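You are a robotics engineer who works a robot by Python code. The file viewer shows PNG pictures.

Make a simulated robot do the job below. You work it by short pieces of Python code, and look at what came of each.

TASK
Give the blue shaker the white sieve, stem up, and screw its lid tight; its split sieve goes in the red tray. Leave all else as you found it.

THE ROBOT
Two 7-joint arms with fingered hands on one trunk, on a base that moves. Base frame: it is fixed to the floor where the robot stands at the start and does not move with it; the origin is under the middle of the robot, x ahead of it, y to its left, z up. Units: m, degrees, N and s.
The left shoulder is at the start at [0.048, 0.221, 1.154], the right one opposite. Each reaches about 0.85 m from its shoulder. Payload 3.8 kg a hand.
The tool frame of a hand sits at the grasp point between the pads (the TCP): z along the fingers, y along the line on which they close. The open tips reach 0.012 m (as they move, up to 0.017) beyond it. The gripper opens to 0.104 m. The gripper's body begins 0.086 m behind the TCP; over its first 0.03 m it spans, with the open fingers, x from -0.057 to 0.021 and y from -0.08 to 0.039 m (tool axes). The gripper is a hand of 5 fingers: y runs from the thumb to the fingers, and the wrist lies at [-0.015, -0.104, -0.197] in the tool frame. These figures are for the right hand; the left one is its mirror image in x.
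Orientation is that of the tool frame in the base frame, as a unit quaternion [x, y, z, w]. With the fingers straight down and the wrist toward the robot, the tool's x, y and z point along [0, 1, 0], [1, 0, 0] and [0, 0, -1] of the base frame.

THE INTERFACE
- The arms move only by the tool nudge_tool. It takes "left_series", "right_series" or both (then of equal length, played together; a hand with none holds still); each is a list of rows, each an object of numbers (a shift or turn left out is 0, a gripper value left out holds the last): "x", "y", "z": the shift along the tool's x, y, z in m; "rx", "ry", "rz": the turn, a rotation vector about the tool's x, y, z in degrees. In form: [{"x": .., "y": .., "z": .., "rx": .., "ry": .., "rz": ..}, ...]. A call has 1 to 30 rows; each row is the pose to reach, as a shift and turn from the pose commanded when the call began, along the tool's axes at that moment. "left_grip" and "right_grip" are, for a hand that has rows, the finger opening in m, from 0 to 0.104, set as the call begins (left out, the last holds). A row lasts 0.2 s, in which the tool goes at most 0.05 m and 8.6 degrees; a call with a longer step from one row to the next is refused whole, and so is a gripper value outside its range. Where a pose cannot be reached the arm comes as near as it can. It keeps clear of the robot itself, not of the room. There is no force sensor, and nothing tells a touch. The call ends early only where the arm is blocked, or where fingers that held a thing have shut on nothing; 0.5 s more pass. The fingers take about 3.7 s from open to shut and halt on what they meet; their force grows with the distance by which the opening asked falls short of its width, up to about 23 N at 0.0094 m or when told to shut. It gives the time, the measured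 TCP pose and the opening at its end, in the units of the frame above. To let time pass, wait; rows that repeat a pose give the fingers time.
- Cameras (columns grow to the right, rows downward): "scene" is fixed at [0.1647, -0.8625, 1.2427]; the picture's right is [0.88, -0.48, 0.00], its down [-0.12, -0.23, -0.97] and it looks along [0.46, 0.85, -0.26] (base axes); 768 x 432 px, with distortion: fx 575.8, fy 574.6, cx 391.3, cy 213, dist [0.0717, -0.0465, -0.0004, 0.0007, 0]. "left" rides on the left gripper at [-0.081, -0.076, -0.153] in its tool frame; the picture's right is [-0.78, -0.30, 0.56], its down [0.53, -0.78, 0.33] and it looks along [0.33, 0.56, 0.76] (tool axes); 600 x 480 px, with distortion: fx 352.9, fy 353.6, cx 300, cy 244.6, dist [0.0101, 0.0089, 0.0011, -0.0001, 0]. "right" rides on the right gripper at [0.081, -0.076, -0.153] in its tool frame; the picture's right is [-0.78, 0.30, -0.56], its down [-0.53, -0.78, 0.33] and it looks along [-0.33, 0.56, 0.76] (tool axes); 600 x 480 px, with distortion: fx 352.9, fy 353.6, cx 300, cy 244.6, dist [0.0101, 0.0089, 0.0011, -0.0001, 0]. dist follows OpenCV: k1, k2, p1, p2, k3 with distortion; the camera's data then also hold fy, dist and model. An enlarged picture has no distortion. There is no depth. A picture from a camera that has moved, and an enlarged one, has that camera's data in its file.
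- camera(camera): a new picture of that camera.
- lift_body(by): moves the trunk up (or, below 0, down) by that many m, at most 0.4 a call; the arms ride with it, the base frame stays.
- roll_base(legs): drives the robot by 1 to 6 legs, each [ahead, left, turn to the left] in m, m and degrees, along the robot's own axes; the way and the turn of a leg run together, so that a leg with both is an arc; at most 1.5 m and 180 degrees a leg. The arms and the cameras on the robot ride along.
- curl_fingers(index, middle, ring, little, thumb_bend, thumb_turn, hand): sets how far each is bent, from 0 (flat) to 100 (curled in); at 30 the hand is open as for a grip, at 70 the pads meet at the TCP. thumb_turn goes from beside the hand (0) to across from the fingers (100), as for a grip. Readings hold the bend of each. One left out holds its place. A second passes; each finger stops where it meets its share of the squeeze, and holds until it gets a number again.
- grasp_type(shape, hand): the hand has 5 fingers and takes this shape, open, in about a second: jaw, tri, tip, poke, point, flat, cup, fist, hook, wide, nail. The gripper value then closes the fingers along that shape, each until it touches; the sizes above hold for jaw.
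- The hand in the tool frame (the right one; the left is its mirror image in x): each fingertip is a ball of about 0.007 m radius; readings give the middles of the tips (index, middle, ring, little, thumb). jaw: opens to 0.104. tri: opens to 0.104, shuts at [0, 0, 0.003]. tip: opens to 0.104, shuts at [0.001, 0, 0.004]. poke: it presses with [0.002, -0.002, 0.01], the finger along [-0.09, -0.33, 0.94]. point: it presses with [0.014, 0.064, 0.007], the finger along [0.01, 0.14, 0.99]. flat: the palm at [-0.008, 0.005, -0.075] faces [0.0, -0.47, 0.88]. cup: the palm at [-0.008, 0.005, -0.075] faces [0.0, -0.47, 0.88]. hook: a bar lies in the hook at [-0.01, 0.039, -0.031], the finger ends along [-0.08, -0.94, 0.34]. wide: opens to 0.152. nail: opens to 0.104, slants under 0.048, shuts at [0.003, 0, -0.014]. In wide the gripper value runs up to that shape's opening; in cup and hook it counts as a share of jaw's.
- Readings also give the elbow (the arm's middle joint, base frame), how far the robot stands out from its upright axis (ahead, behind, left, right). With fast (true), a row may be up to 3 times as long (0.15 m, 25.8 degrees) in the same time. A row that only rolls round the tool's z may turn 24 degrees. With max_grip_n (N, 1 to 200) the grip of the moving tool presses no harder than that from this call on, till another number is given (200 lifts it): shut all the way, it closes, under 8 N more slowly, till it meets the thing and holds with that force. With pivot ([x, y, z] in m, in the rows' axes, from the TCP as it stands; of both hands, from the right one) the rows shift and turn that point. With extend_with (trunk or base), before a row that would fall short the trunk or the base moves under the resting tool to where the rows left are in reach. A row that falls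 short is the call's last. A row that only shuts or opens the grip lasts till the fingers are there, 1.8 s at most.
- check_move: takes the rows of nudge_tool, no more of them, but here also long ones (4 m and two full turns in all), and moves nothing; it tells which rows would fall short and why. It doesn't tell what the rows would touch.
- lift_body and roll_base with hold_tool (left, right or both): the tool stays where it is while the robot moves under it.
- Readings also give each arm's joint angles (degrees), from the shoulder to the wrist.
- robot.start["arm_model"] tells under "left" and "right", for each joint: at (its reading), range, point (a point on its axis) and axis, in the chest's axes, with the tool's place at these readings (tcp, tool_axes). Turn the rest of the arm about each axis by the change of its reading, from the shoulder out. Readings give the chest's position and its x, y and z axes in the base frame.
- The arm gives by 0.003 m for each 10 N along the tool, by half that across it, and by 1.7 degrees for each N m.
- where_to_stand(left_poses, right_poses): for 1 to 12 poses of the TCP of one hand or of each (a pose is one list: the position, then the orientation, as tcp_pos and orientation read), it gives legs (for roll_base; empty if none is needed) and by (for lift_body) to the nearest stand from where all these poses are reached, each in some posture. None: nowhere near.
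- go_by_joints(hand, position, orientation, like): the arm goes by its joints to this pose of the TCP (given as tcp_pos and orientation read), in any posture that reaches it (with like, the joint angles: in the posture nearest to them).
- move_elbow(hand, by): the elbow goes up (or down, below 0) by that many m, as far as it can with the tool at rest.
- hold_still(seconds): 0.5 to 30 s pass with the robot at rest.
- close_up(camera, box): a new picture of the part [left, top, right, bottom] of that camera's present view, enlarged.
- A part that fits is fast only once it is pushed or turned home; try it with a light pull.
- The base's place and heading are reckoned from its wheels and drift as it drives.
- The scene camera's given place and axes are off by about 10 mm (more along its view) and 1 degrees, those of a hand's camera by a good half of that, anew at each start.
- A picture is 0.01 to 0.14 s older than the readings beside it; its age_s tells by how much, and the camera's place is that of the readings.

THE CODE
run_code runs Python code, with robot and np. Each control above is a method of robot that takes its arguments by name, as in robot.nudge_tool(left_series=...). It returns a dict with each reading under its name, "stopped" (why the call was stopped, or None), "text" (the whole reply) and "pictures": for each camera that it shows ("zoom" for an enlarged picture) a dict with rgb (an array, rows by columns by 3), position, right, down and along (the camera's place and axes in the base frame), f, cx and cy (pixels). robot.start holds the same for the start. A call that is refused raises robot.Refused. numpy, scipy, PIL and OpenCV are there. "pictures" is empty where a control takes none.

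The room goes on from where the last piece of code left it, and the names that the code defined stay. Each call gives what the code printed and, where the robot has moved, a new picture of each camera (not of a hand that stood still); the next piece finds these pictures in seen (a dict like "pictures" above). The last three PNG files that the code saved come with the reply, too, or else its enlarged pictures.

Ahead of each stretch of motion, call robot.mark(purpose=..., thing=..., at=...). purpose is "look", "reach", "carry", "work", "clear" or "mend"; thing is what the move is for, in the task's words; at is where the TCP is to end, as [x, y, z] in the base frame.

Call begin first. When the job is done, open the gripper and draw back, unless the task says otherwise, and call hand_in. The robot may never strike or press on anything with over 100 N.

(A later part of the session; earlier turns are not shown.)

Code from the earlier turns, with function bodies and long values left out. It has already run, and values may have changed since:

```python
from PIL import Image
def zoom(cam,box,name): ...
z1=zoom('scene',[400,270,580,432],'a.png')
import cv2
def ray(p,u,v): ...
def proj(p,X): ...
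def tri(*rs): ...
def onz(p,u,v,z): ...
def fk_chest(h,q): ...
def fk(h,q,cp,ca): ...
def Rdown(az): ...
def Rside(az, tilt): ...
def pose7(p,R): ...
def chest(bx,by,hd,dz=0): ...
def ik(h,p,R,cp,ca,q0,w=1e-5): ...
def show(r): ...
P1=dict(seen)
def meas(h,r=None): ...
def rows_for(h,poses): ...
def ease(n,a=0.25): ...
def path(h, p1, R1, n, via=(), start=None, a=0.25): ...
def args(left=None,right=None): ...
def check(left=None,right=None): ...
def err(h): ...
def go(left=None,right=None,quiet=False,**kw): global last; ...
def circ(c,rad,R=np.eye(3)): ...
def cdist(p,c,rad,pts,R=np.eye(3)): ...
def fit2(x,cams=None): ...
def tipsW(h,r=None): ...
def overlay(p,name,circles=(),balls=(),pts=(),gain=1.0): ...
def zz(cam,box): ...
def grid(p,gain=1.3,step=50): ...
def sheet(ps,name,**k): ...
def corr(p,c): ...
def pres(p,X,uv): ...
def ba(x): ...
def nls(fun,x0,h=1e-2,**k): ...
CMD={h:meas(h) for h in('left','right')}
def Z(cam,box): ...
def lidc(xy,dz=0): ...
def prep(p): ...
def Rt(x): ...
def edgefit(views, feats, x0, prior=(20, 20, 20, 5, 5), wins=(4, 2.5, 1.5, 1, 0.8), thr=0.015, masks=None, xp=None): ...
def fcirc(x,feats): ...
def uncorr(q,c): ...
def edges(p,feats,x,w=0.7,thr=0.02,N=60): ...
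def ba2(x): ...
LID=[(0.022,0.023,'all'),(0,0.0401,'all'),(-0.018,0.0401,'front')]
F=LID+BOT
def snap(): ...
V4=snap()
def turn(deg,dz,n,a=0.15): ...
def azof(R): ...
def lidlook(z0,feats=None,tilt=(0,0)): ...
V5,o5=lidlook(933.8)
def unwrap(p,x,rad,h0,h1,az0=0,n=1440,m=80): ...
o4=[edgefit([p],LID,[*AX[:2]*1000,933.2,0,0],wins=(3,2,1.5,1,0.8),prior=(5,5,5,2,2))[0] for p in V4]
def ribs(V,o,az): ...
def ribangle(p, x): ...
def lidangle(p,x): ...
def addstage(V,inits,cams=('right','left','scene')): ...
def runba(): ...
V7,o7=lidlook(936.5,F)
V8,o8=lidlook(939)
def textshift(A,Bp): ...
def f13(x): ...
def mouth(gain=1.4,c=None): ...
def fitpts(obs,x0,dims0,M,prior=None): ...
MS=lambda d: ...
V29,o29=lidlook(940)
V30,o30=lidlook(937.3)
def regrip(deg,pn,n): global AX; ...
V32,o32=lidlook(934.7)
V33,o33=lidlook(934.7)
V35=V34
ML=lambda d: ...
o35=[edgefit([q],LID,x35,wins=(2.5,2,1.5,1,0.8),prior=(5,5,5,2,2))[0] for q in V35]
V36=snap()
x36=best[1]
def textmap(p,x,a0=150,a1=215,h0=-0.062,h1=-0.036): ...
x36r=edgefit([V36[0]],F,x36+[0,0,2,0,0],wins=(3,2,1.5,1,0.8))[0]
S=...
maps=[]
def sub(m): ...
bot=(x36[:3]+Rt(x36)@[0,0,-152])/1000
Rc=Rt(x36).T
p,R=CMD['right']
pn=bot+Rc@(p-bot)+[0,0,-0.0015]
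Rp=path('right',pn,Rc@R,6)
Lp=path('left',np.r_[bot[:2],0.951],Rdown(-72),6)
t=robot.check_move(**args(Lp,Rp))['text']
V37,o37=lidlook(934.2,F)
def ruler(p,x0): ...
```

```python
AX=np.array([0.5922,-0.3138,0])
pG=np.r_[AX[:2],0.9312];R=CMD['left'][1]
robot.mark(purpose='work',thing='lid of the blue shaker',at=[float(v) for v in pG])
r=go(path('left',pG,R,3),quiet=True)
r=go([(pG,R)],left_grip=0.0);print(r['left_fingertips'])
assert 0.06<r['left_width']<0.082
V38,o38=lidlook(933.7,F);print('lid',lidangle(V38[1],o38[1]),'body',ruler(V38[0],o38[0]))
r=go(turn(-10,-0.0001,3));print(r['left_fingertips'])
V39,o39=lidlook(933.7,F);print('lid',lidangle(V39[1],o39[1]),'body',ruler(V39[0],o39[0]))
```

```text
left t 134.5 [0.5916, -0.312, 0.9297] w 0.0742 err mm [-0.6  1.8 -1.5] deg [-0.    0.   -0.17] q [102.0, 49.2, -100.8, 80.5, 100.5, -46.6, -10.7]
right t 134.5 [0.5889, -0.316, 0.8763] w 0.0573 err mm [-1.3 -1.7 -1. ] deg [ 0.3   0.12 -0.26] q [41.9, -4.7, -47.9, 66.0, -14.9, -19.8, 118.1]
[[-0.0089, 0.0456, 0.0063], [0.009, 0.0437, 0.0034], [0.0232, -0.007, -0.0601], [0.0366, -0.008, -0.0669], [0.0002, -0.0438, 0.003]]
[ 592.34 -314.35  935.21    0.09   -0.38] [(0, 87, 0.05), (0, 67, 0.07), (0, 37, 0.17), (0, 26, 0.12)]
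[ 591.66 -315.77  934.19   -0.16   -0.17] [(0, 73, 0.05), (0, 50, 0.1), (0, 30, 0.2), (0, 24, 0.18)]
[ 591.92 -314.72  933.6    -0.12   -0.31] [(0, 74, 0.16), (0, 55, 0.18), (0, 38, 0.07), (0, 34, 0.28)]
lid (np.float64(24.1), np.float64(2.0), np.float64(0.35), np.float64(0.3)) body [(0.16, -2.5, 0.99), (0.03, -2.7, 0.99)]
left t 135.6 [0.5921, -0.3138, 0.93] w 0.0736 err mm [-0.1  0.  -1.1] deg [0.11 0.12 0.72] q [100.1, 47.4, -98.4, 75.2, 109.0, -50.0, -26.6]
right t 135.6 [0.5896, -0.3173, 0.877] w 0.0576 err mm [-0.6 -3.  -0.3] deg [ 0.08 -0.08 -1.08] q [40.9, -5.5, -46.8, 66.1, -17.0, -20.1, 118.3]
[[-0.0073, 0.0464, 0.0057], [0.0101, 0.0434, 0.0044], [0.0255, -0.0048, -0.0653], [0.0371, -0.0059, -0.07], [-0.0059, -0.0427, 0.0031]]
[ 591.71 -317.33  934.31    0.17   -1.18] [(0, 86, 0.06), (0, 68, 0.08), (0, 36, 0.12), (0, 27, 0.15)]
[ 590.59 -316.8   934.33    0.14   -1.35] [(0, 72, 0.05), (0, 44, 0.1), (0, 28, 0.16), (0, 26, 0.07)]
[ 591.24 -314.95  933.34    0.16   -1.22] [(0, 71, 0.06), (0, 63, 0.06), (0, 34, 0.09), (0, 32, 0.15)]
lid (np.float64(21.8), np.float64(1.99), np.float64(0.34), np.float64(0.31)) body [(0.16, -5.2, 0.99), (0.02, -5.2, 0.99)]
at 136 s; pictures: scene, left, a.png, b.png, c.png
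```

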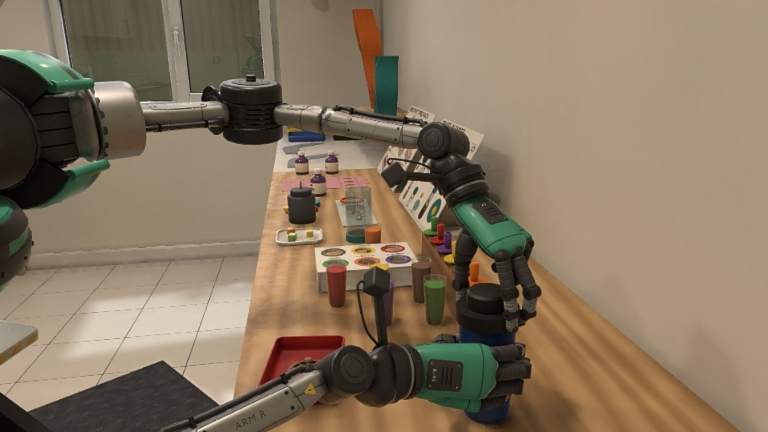

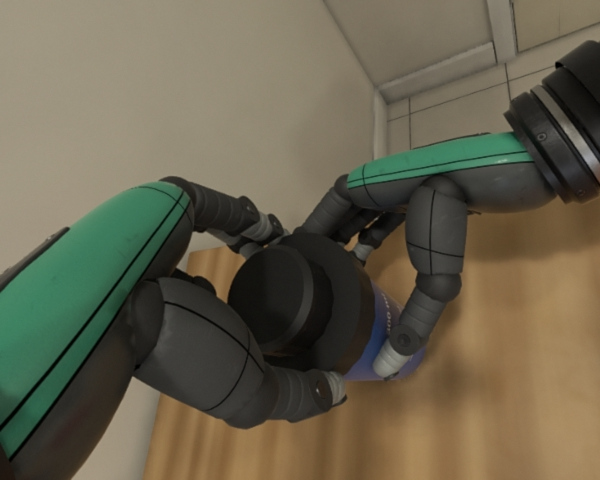

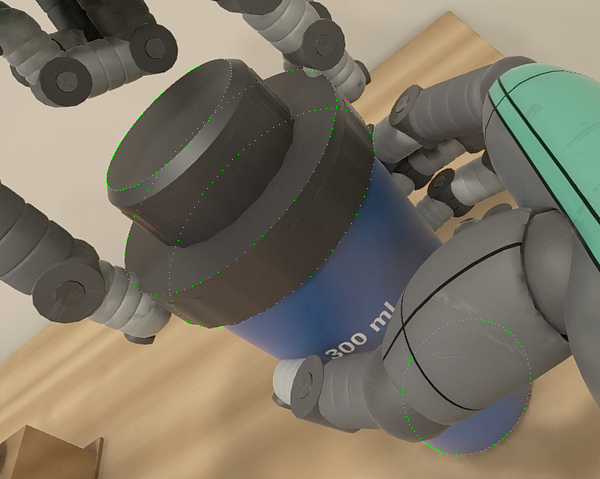

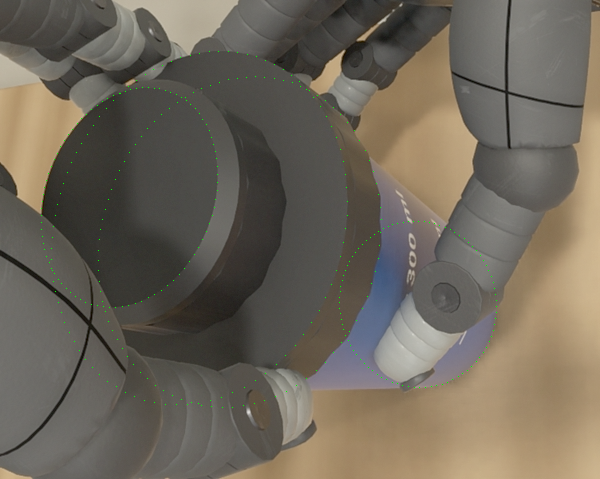

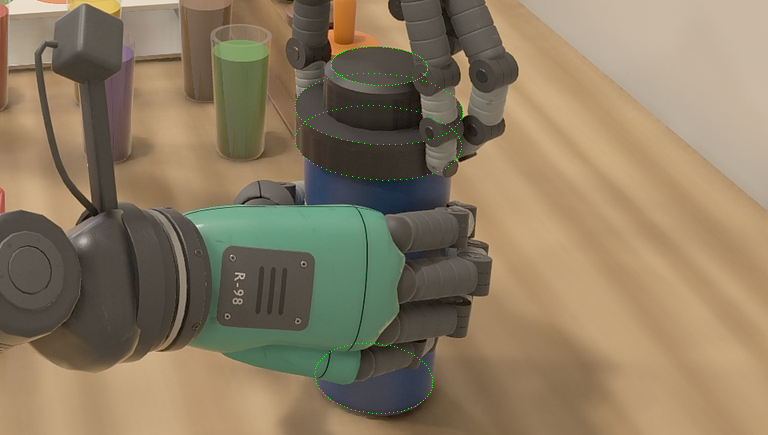

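```python
robot.mark(purpose='clear',thing='lid of the blue shaker',at=[0.53,-0.22,1.04])
r=go([CMD['left']],left_grip=0.102)
assert r['left_width']>0.095
p,R=CMD['left']
Lp=path('left',np.array([0.53,-0.22,1.04]),Rdown(-60),9,via=[p+[0,0,0.07],p+[-0.01,0.02,0.10]])
t=robot.check_move(**args(Lp))['text'];assert t.startswith('every'),t
r=go(Lp,[CMD['right']]*9,right_grip=0.104)
assert r['right_width']>0.09
p,R=CMD['right'];pn=p-0.12*R[:,2]
robot.mark(purpose='clear',thing='blue shaker',at=[float(v) for v in pn])
Rp=path('right',pn,R,6)
t=robot.check_move(**args(None,Rp))['text'];assert t.startswith('every'),t
r=go(None,Rp)
zf=Z('scene',[400,270,580,432]);zrf=Z('right',[100,220,360,440])
print(edgefit([zf,zrf],F,[592,-314,933.7,0,0],wins=(3,2,1.5,1,0.8)))
now=robot.camera(camera='scene')['pictures']['scene']['rgb']
Image.fromarray(np.hstack([P1['scene']['rgb'][130:,230:560],now[130:,230:560]])).resize((1320,604),Image.LANCZOS).save('a.png')
Image.fromarray(np.hstack([z1['rgb'][:,200:560],zf['rgb'][:,200:560]])).save('b.png')
zoom('scene',[230,300,400,420],'c.png');
```

```text
left t 137.5 [0.5911, -0.3137, 0.9301] w 0.0956 err mm [-1.1  0.1 -1. ] deg [-0.    0.   -0.09] q [99.8, 47.5, -98.1, 75.1, 109.5, -50.3, -27.8]
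right t 137.5 [0.5894, -0.3157, 0.8782] w 0.0576 err mm [-0.8 -1.4  0.9] deg [ 0.09 -0.05 -0.33] q [41.6, -5.0, -47.6, 65.7, -15.6, -19.4, 118.1]
left t 140.0 [0.5297, -0.2191, 1.0382] w 0.0953 err mm [-0.3  0.9 -1.8] deg [ 0.25 -0.05 -0.2 ] q [118.5, 70.8, -100.4, 109.4, 91.3, -60.5, 13.4]
right t 140.0 [0.5891, -0.3153, 0.8787] w 0.1016 err mm [-1.1 -1.   1.4] deg [ 0.05 -0.14 -0.21] q [41.6, -5.1, -47.6, 65.7, -15.7, -19.3, 118.1]
left t 141.8 [0.5301, -0.2193, 1.0384] w 0.0953 err mm [ 0.1  0.7 -1.6] deg [ 0.14 -0.08 -0.2 ] q [118.6, 70.8, -100.3, 109.3, 91.4, -60.6, 13.4]
right t 141.8 [0.4991, -0.3878, 0.9109] w 0.1016 err mm [-0.1 -2.6  0.6] deg [ 0.09 -0.05 -0.33] q [38.2, 20.1, -51.3, 95.2, -2.5, -27.6, 119.3]
(array([ 592.2667, -314.1107,  933.5995,   -0.0953,    0.1196]), [(0, 85, 0.14), (0, 69, 0.09), (0, 41, 0.15), (0, 7, 0.49), (1, 87, 0.09), (1, 70, 0.09), (1, 41, 0.11), (1, 11, 0.13)])
at 144 s; pictures: scene, right, left, a.png, b.png, c.png
```

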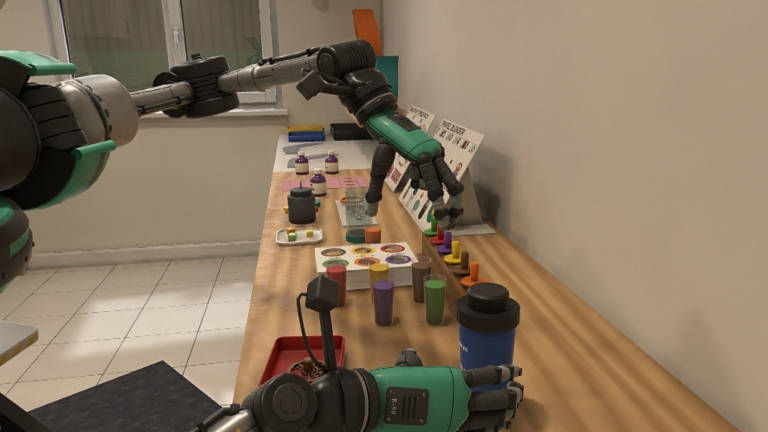

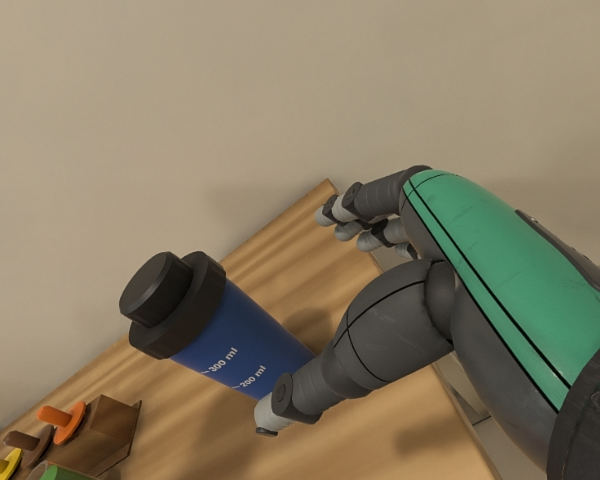

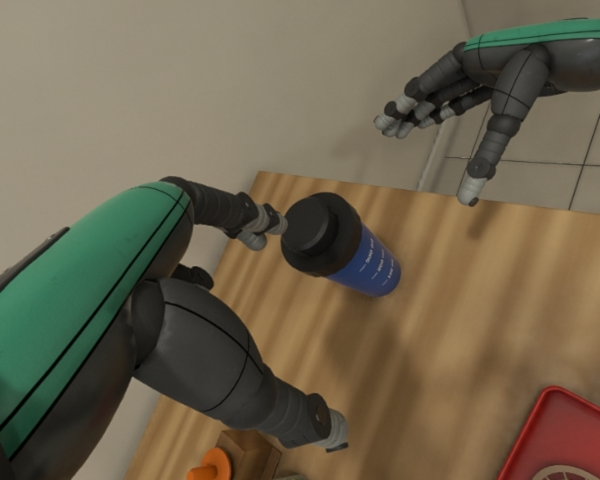

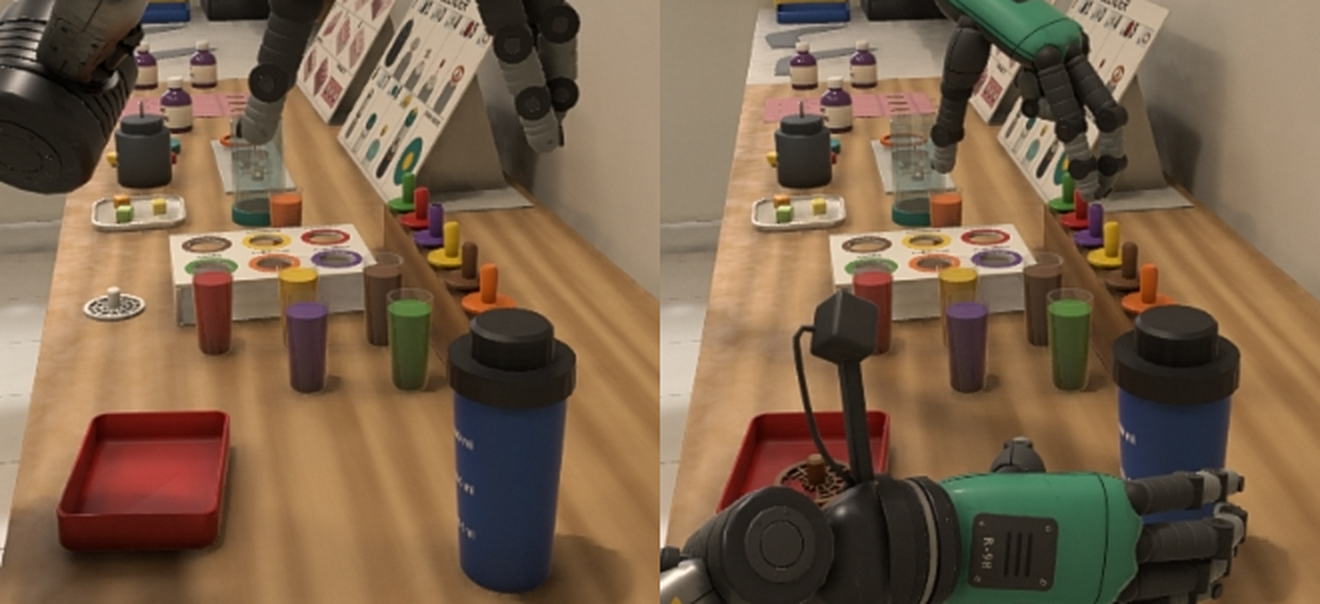

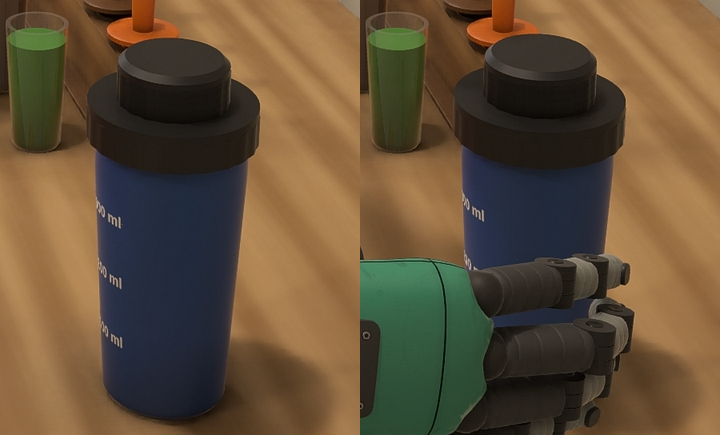

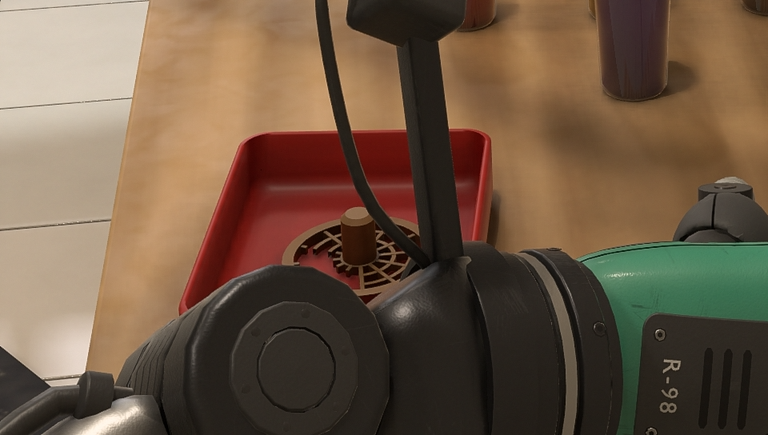

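Request:
hand_in()

```text
Handed in.
```

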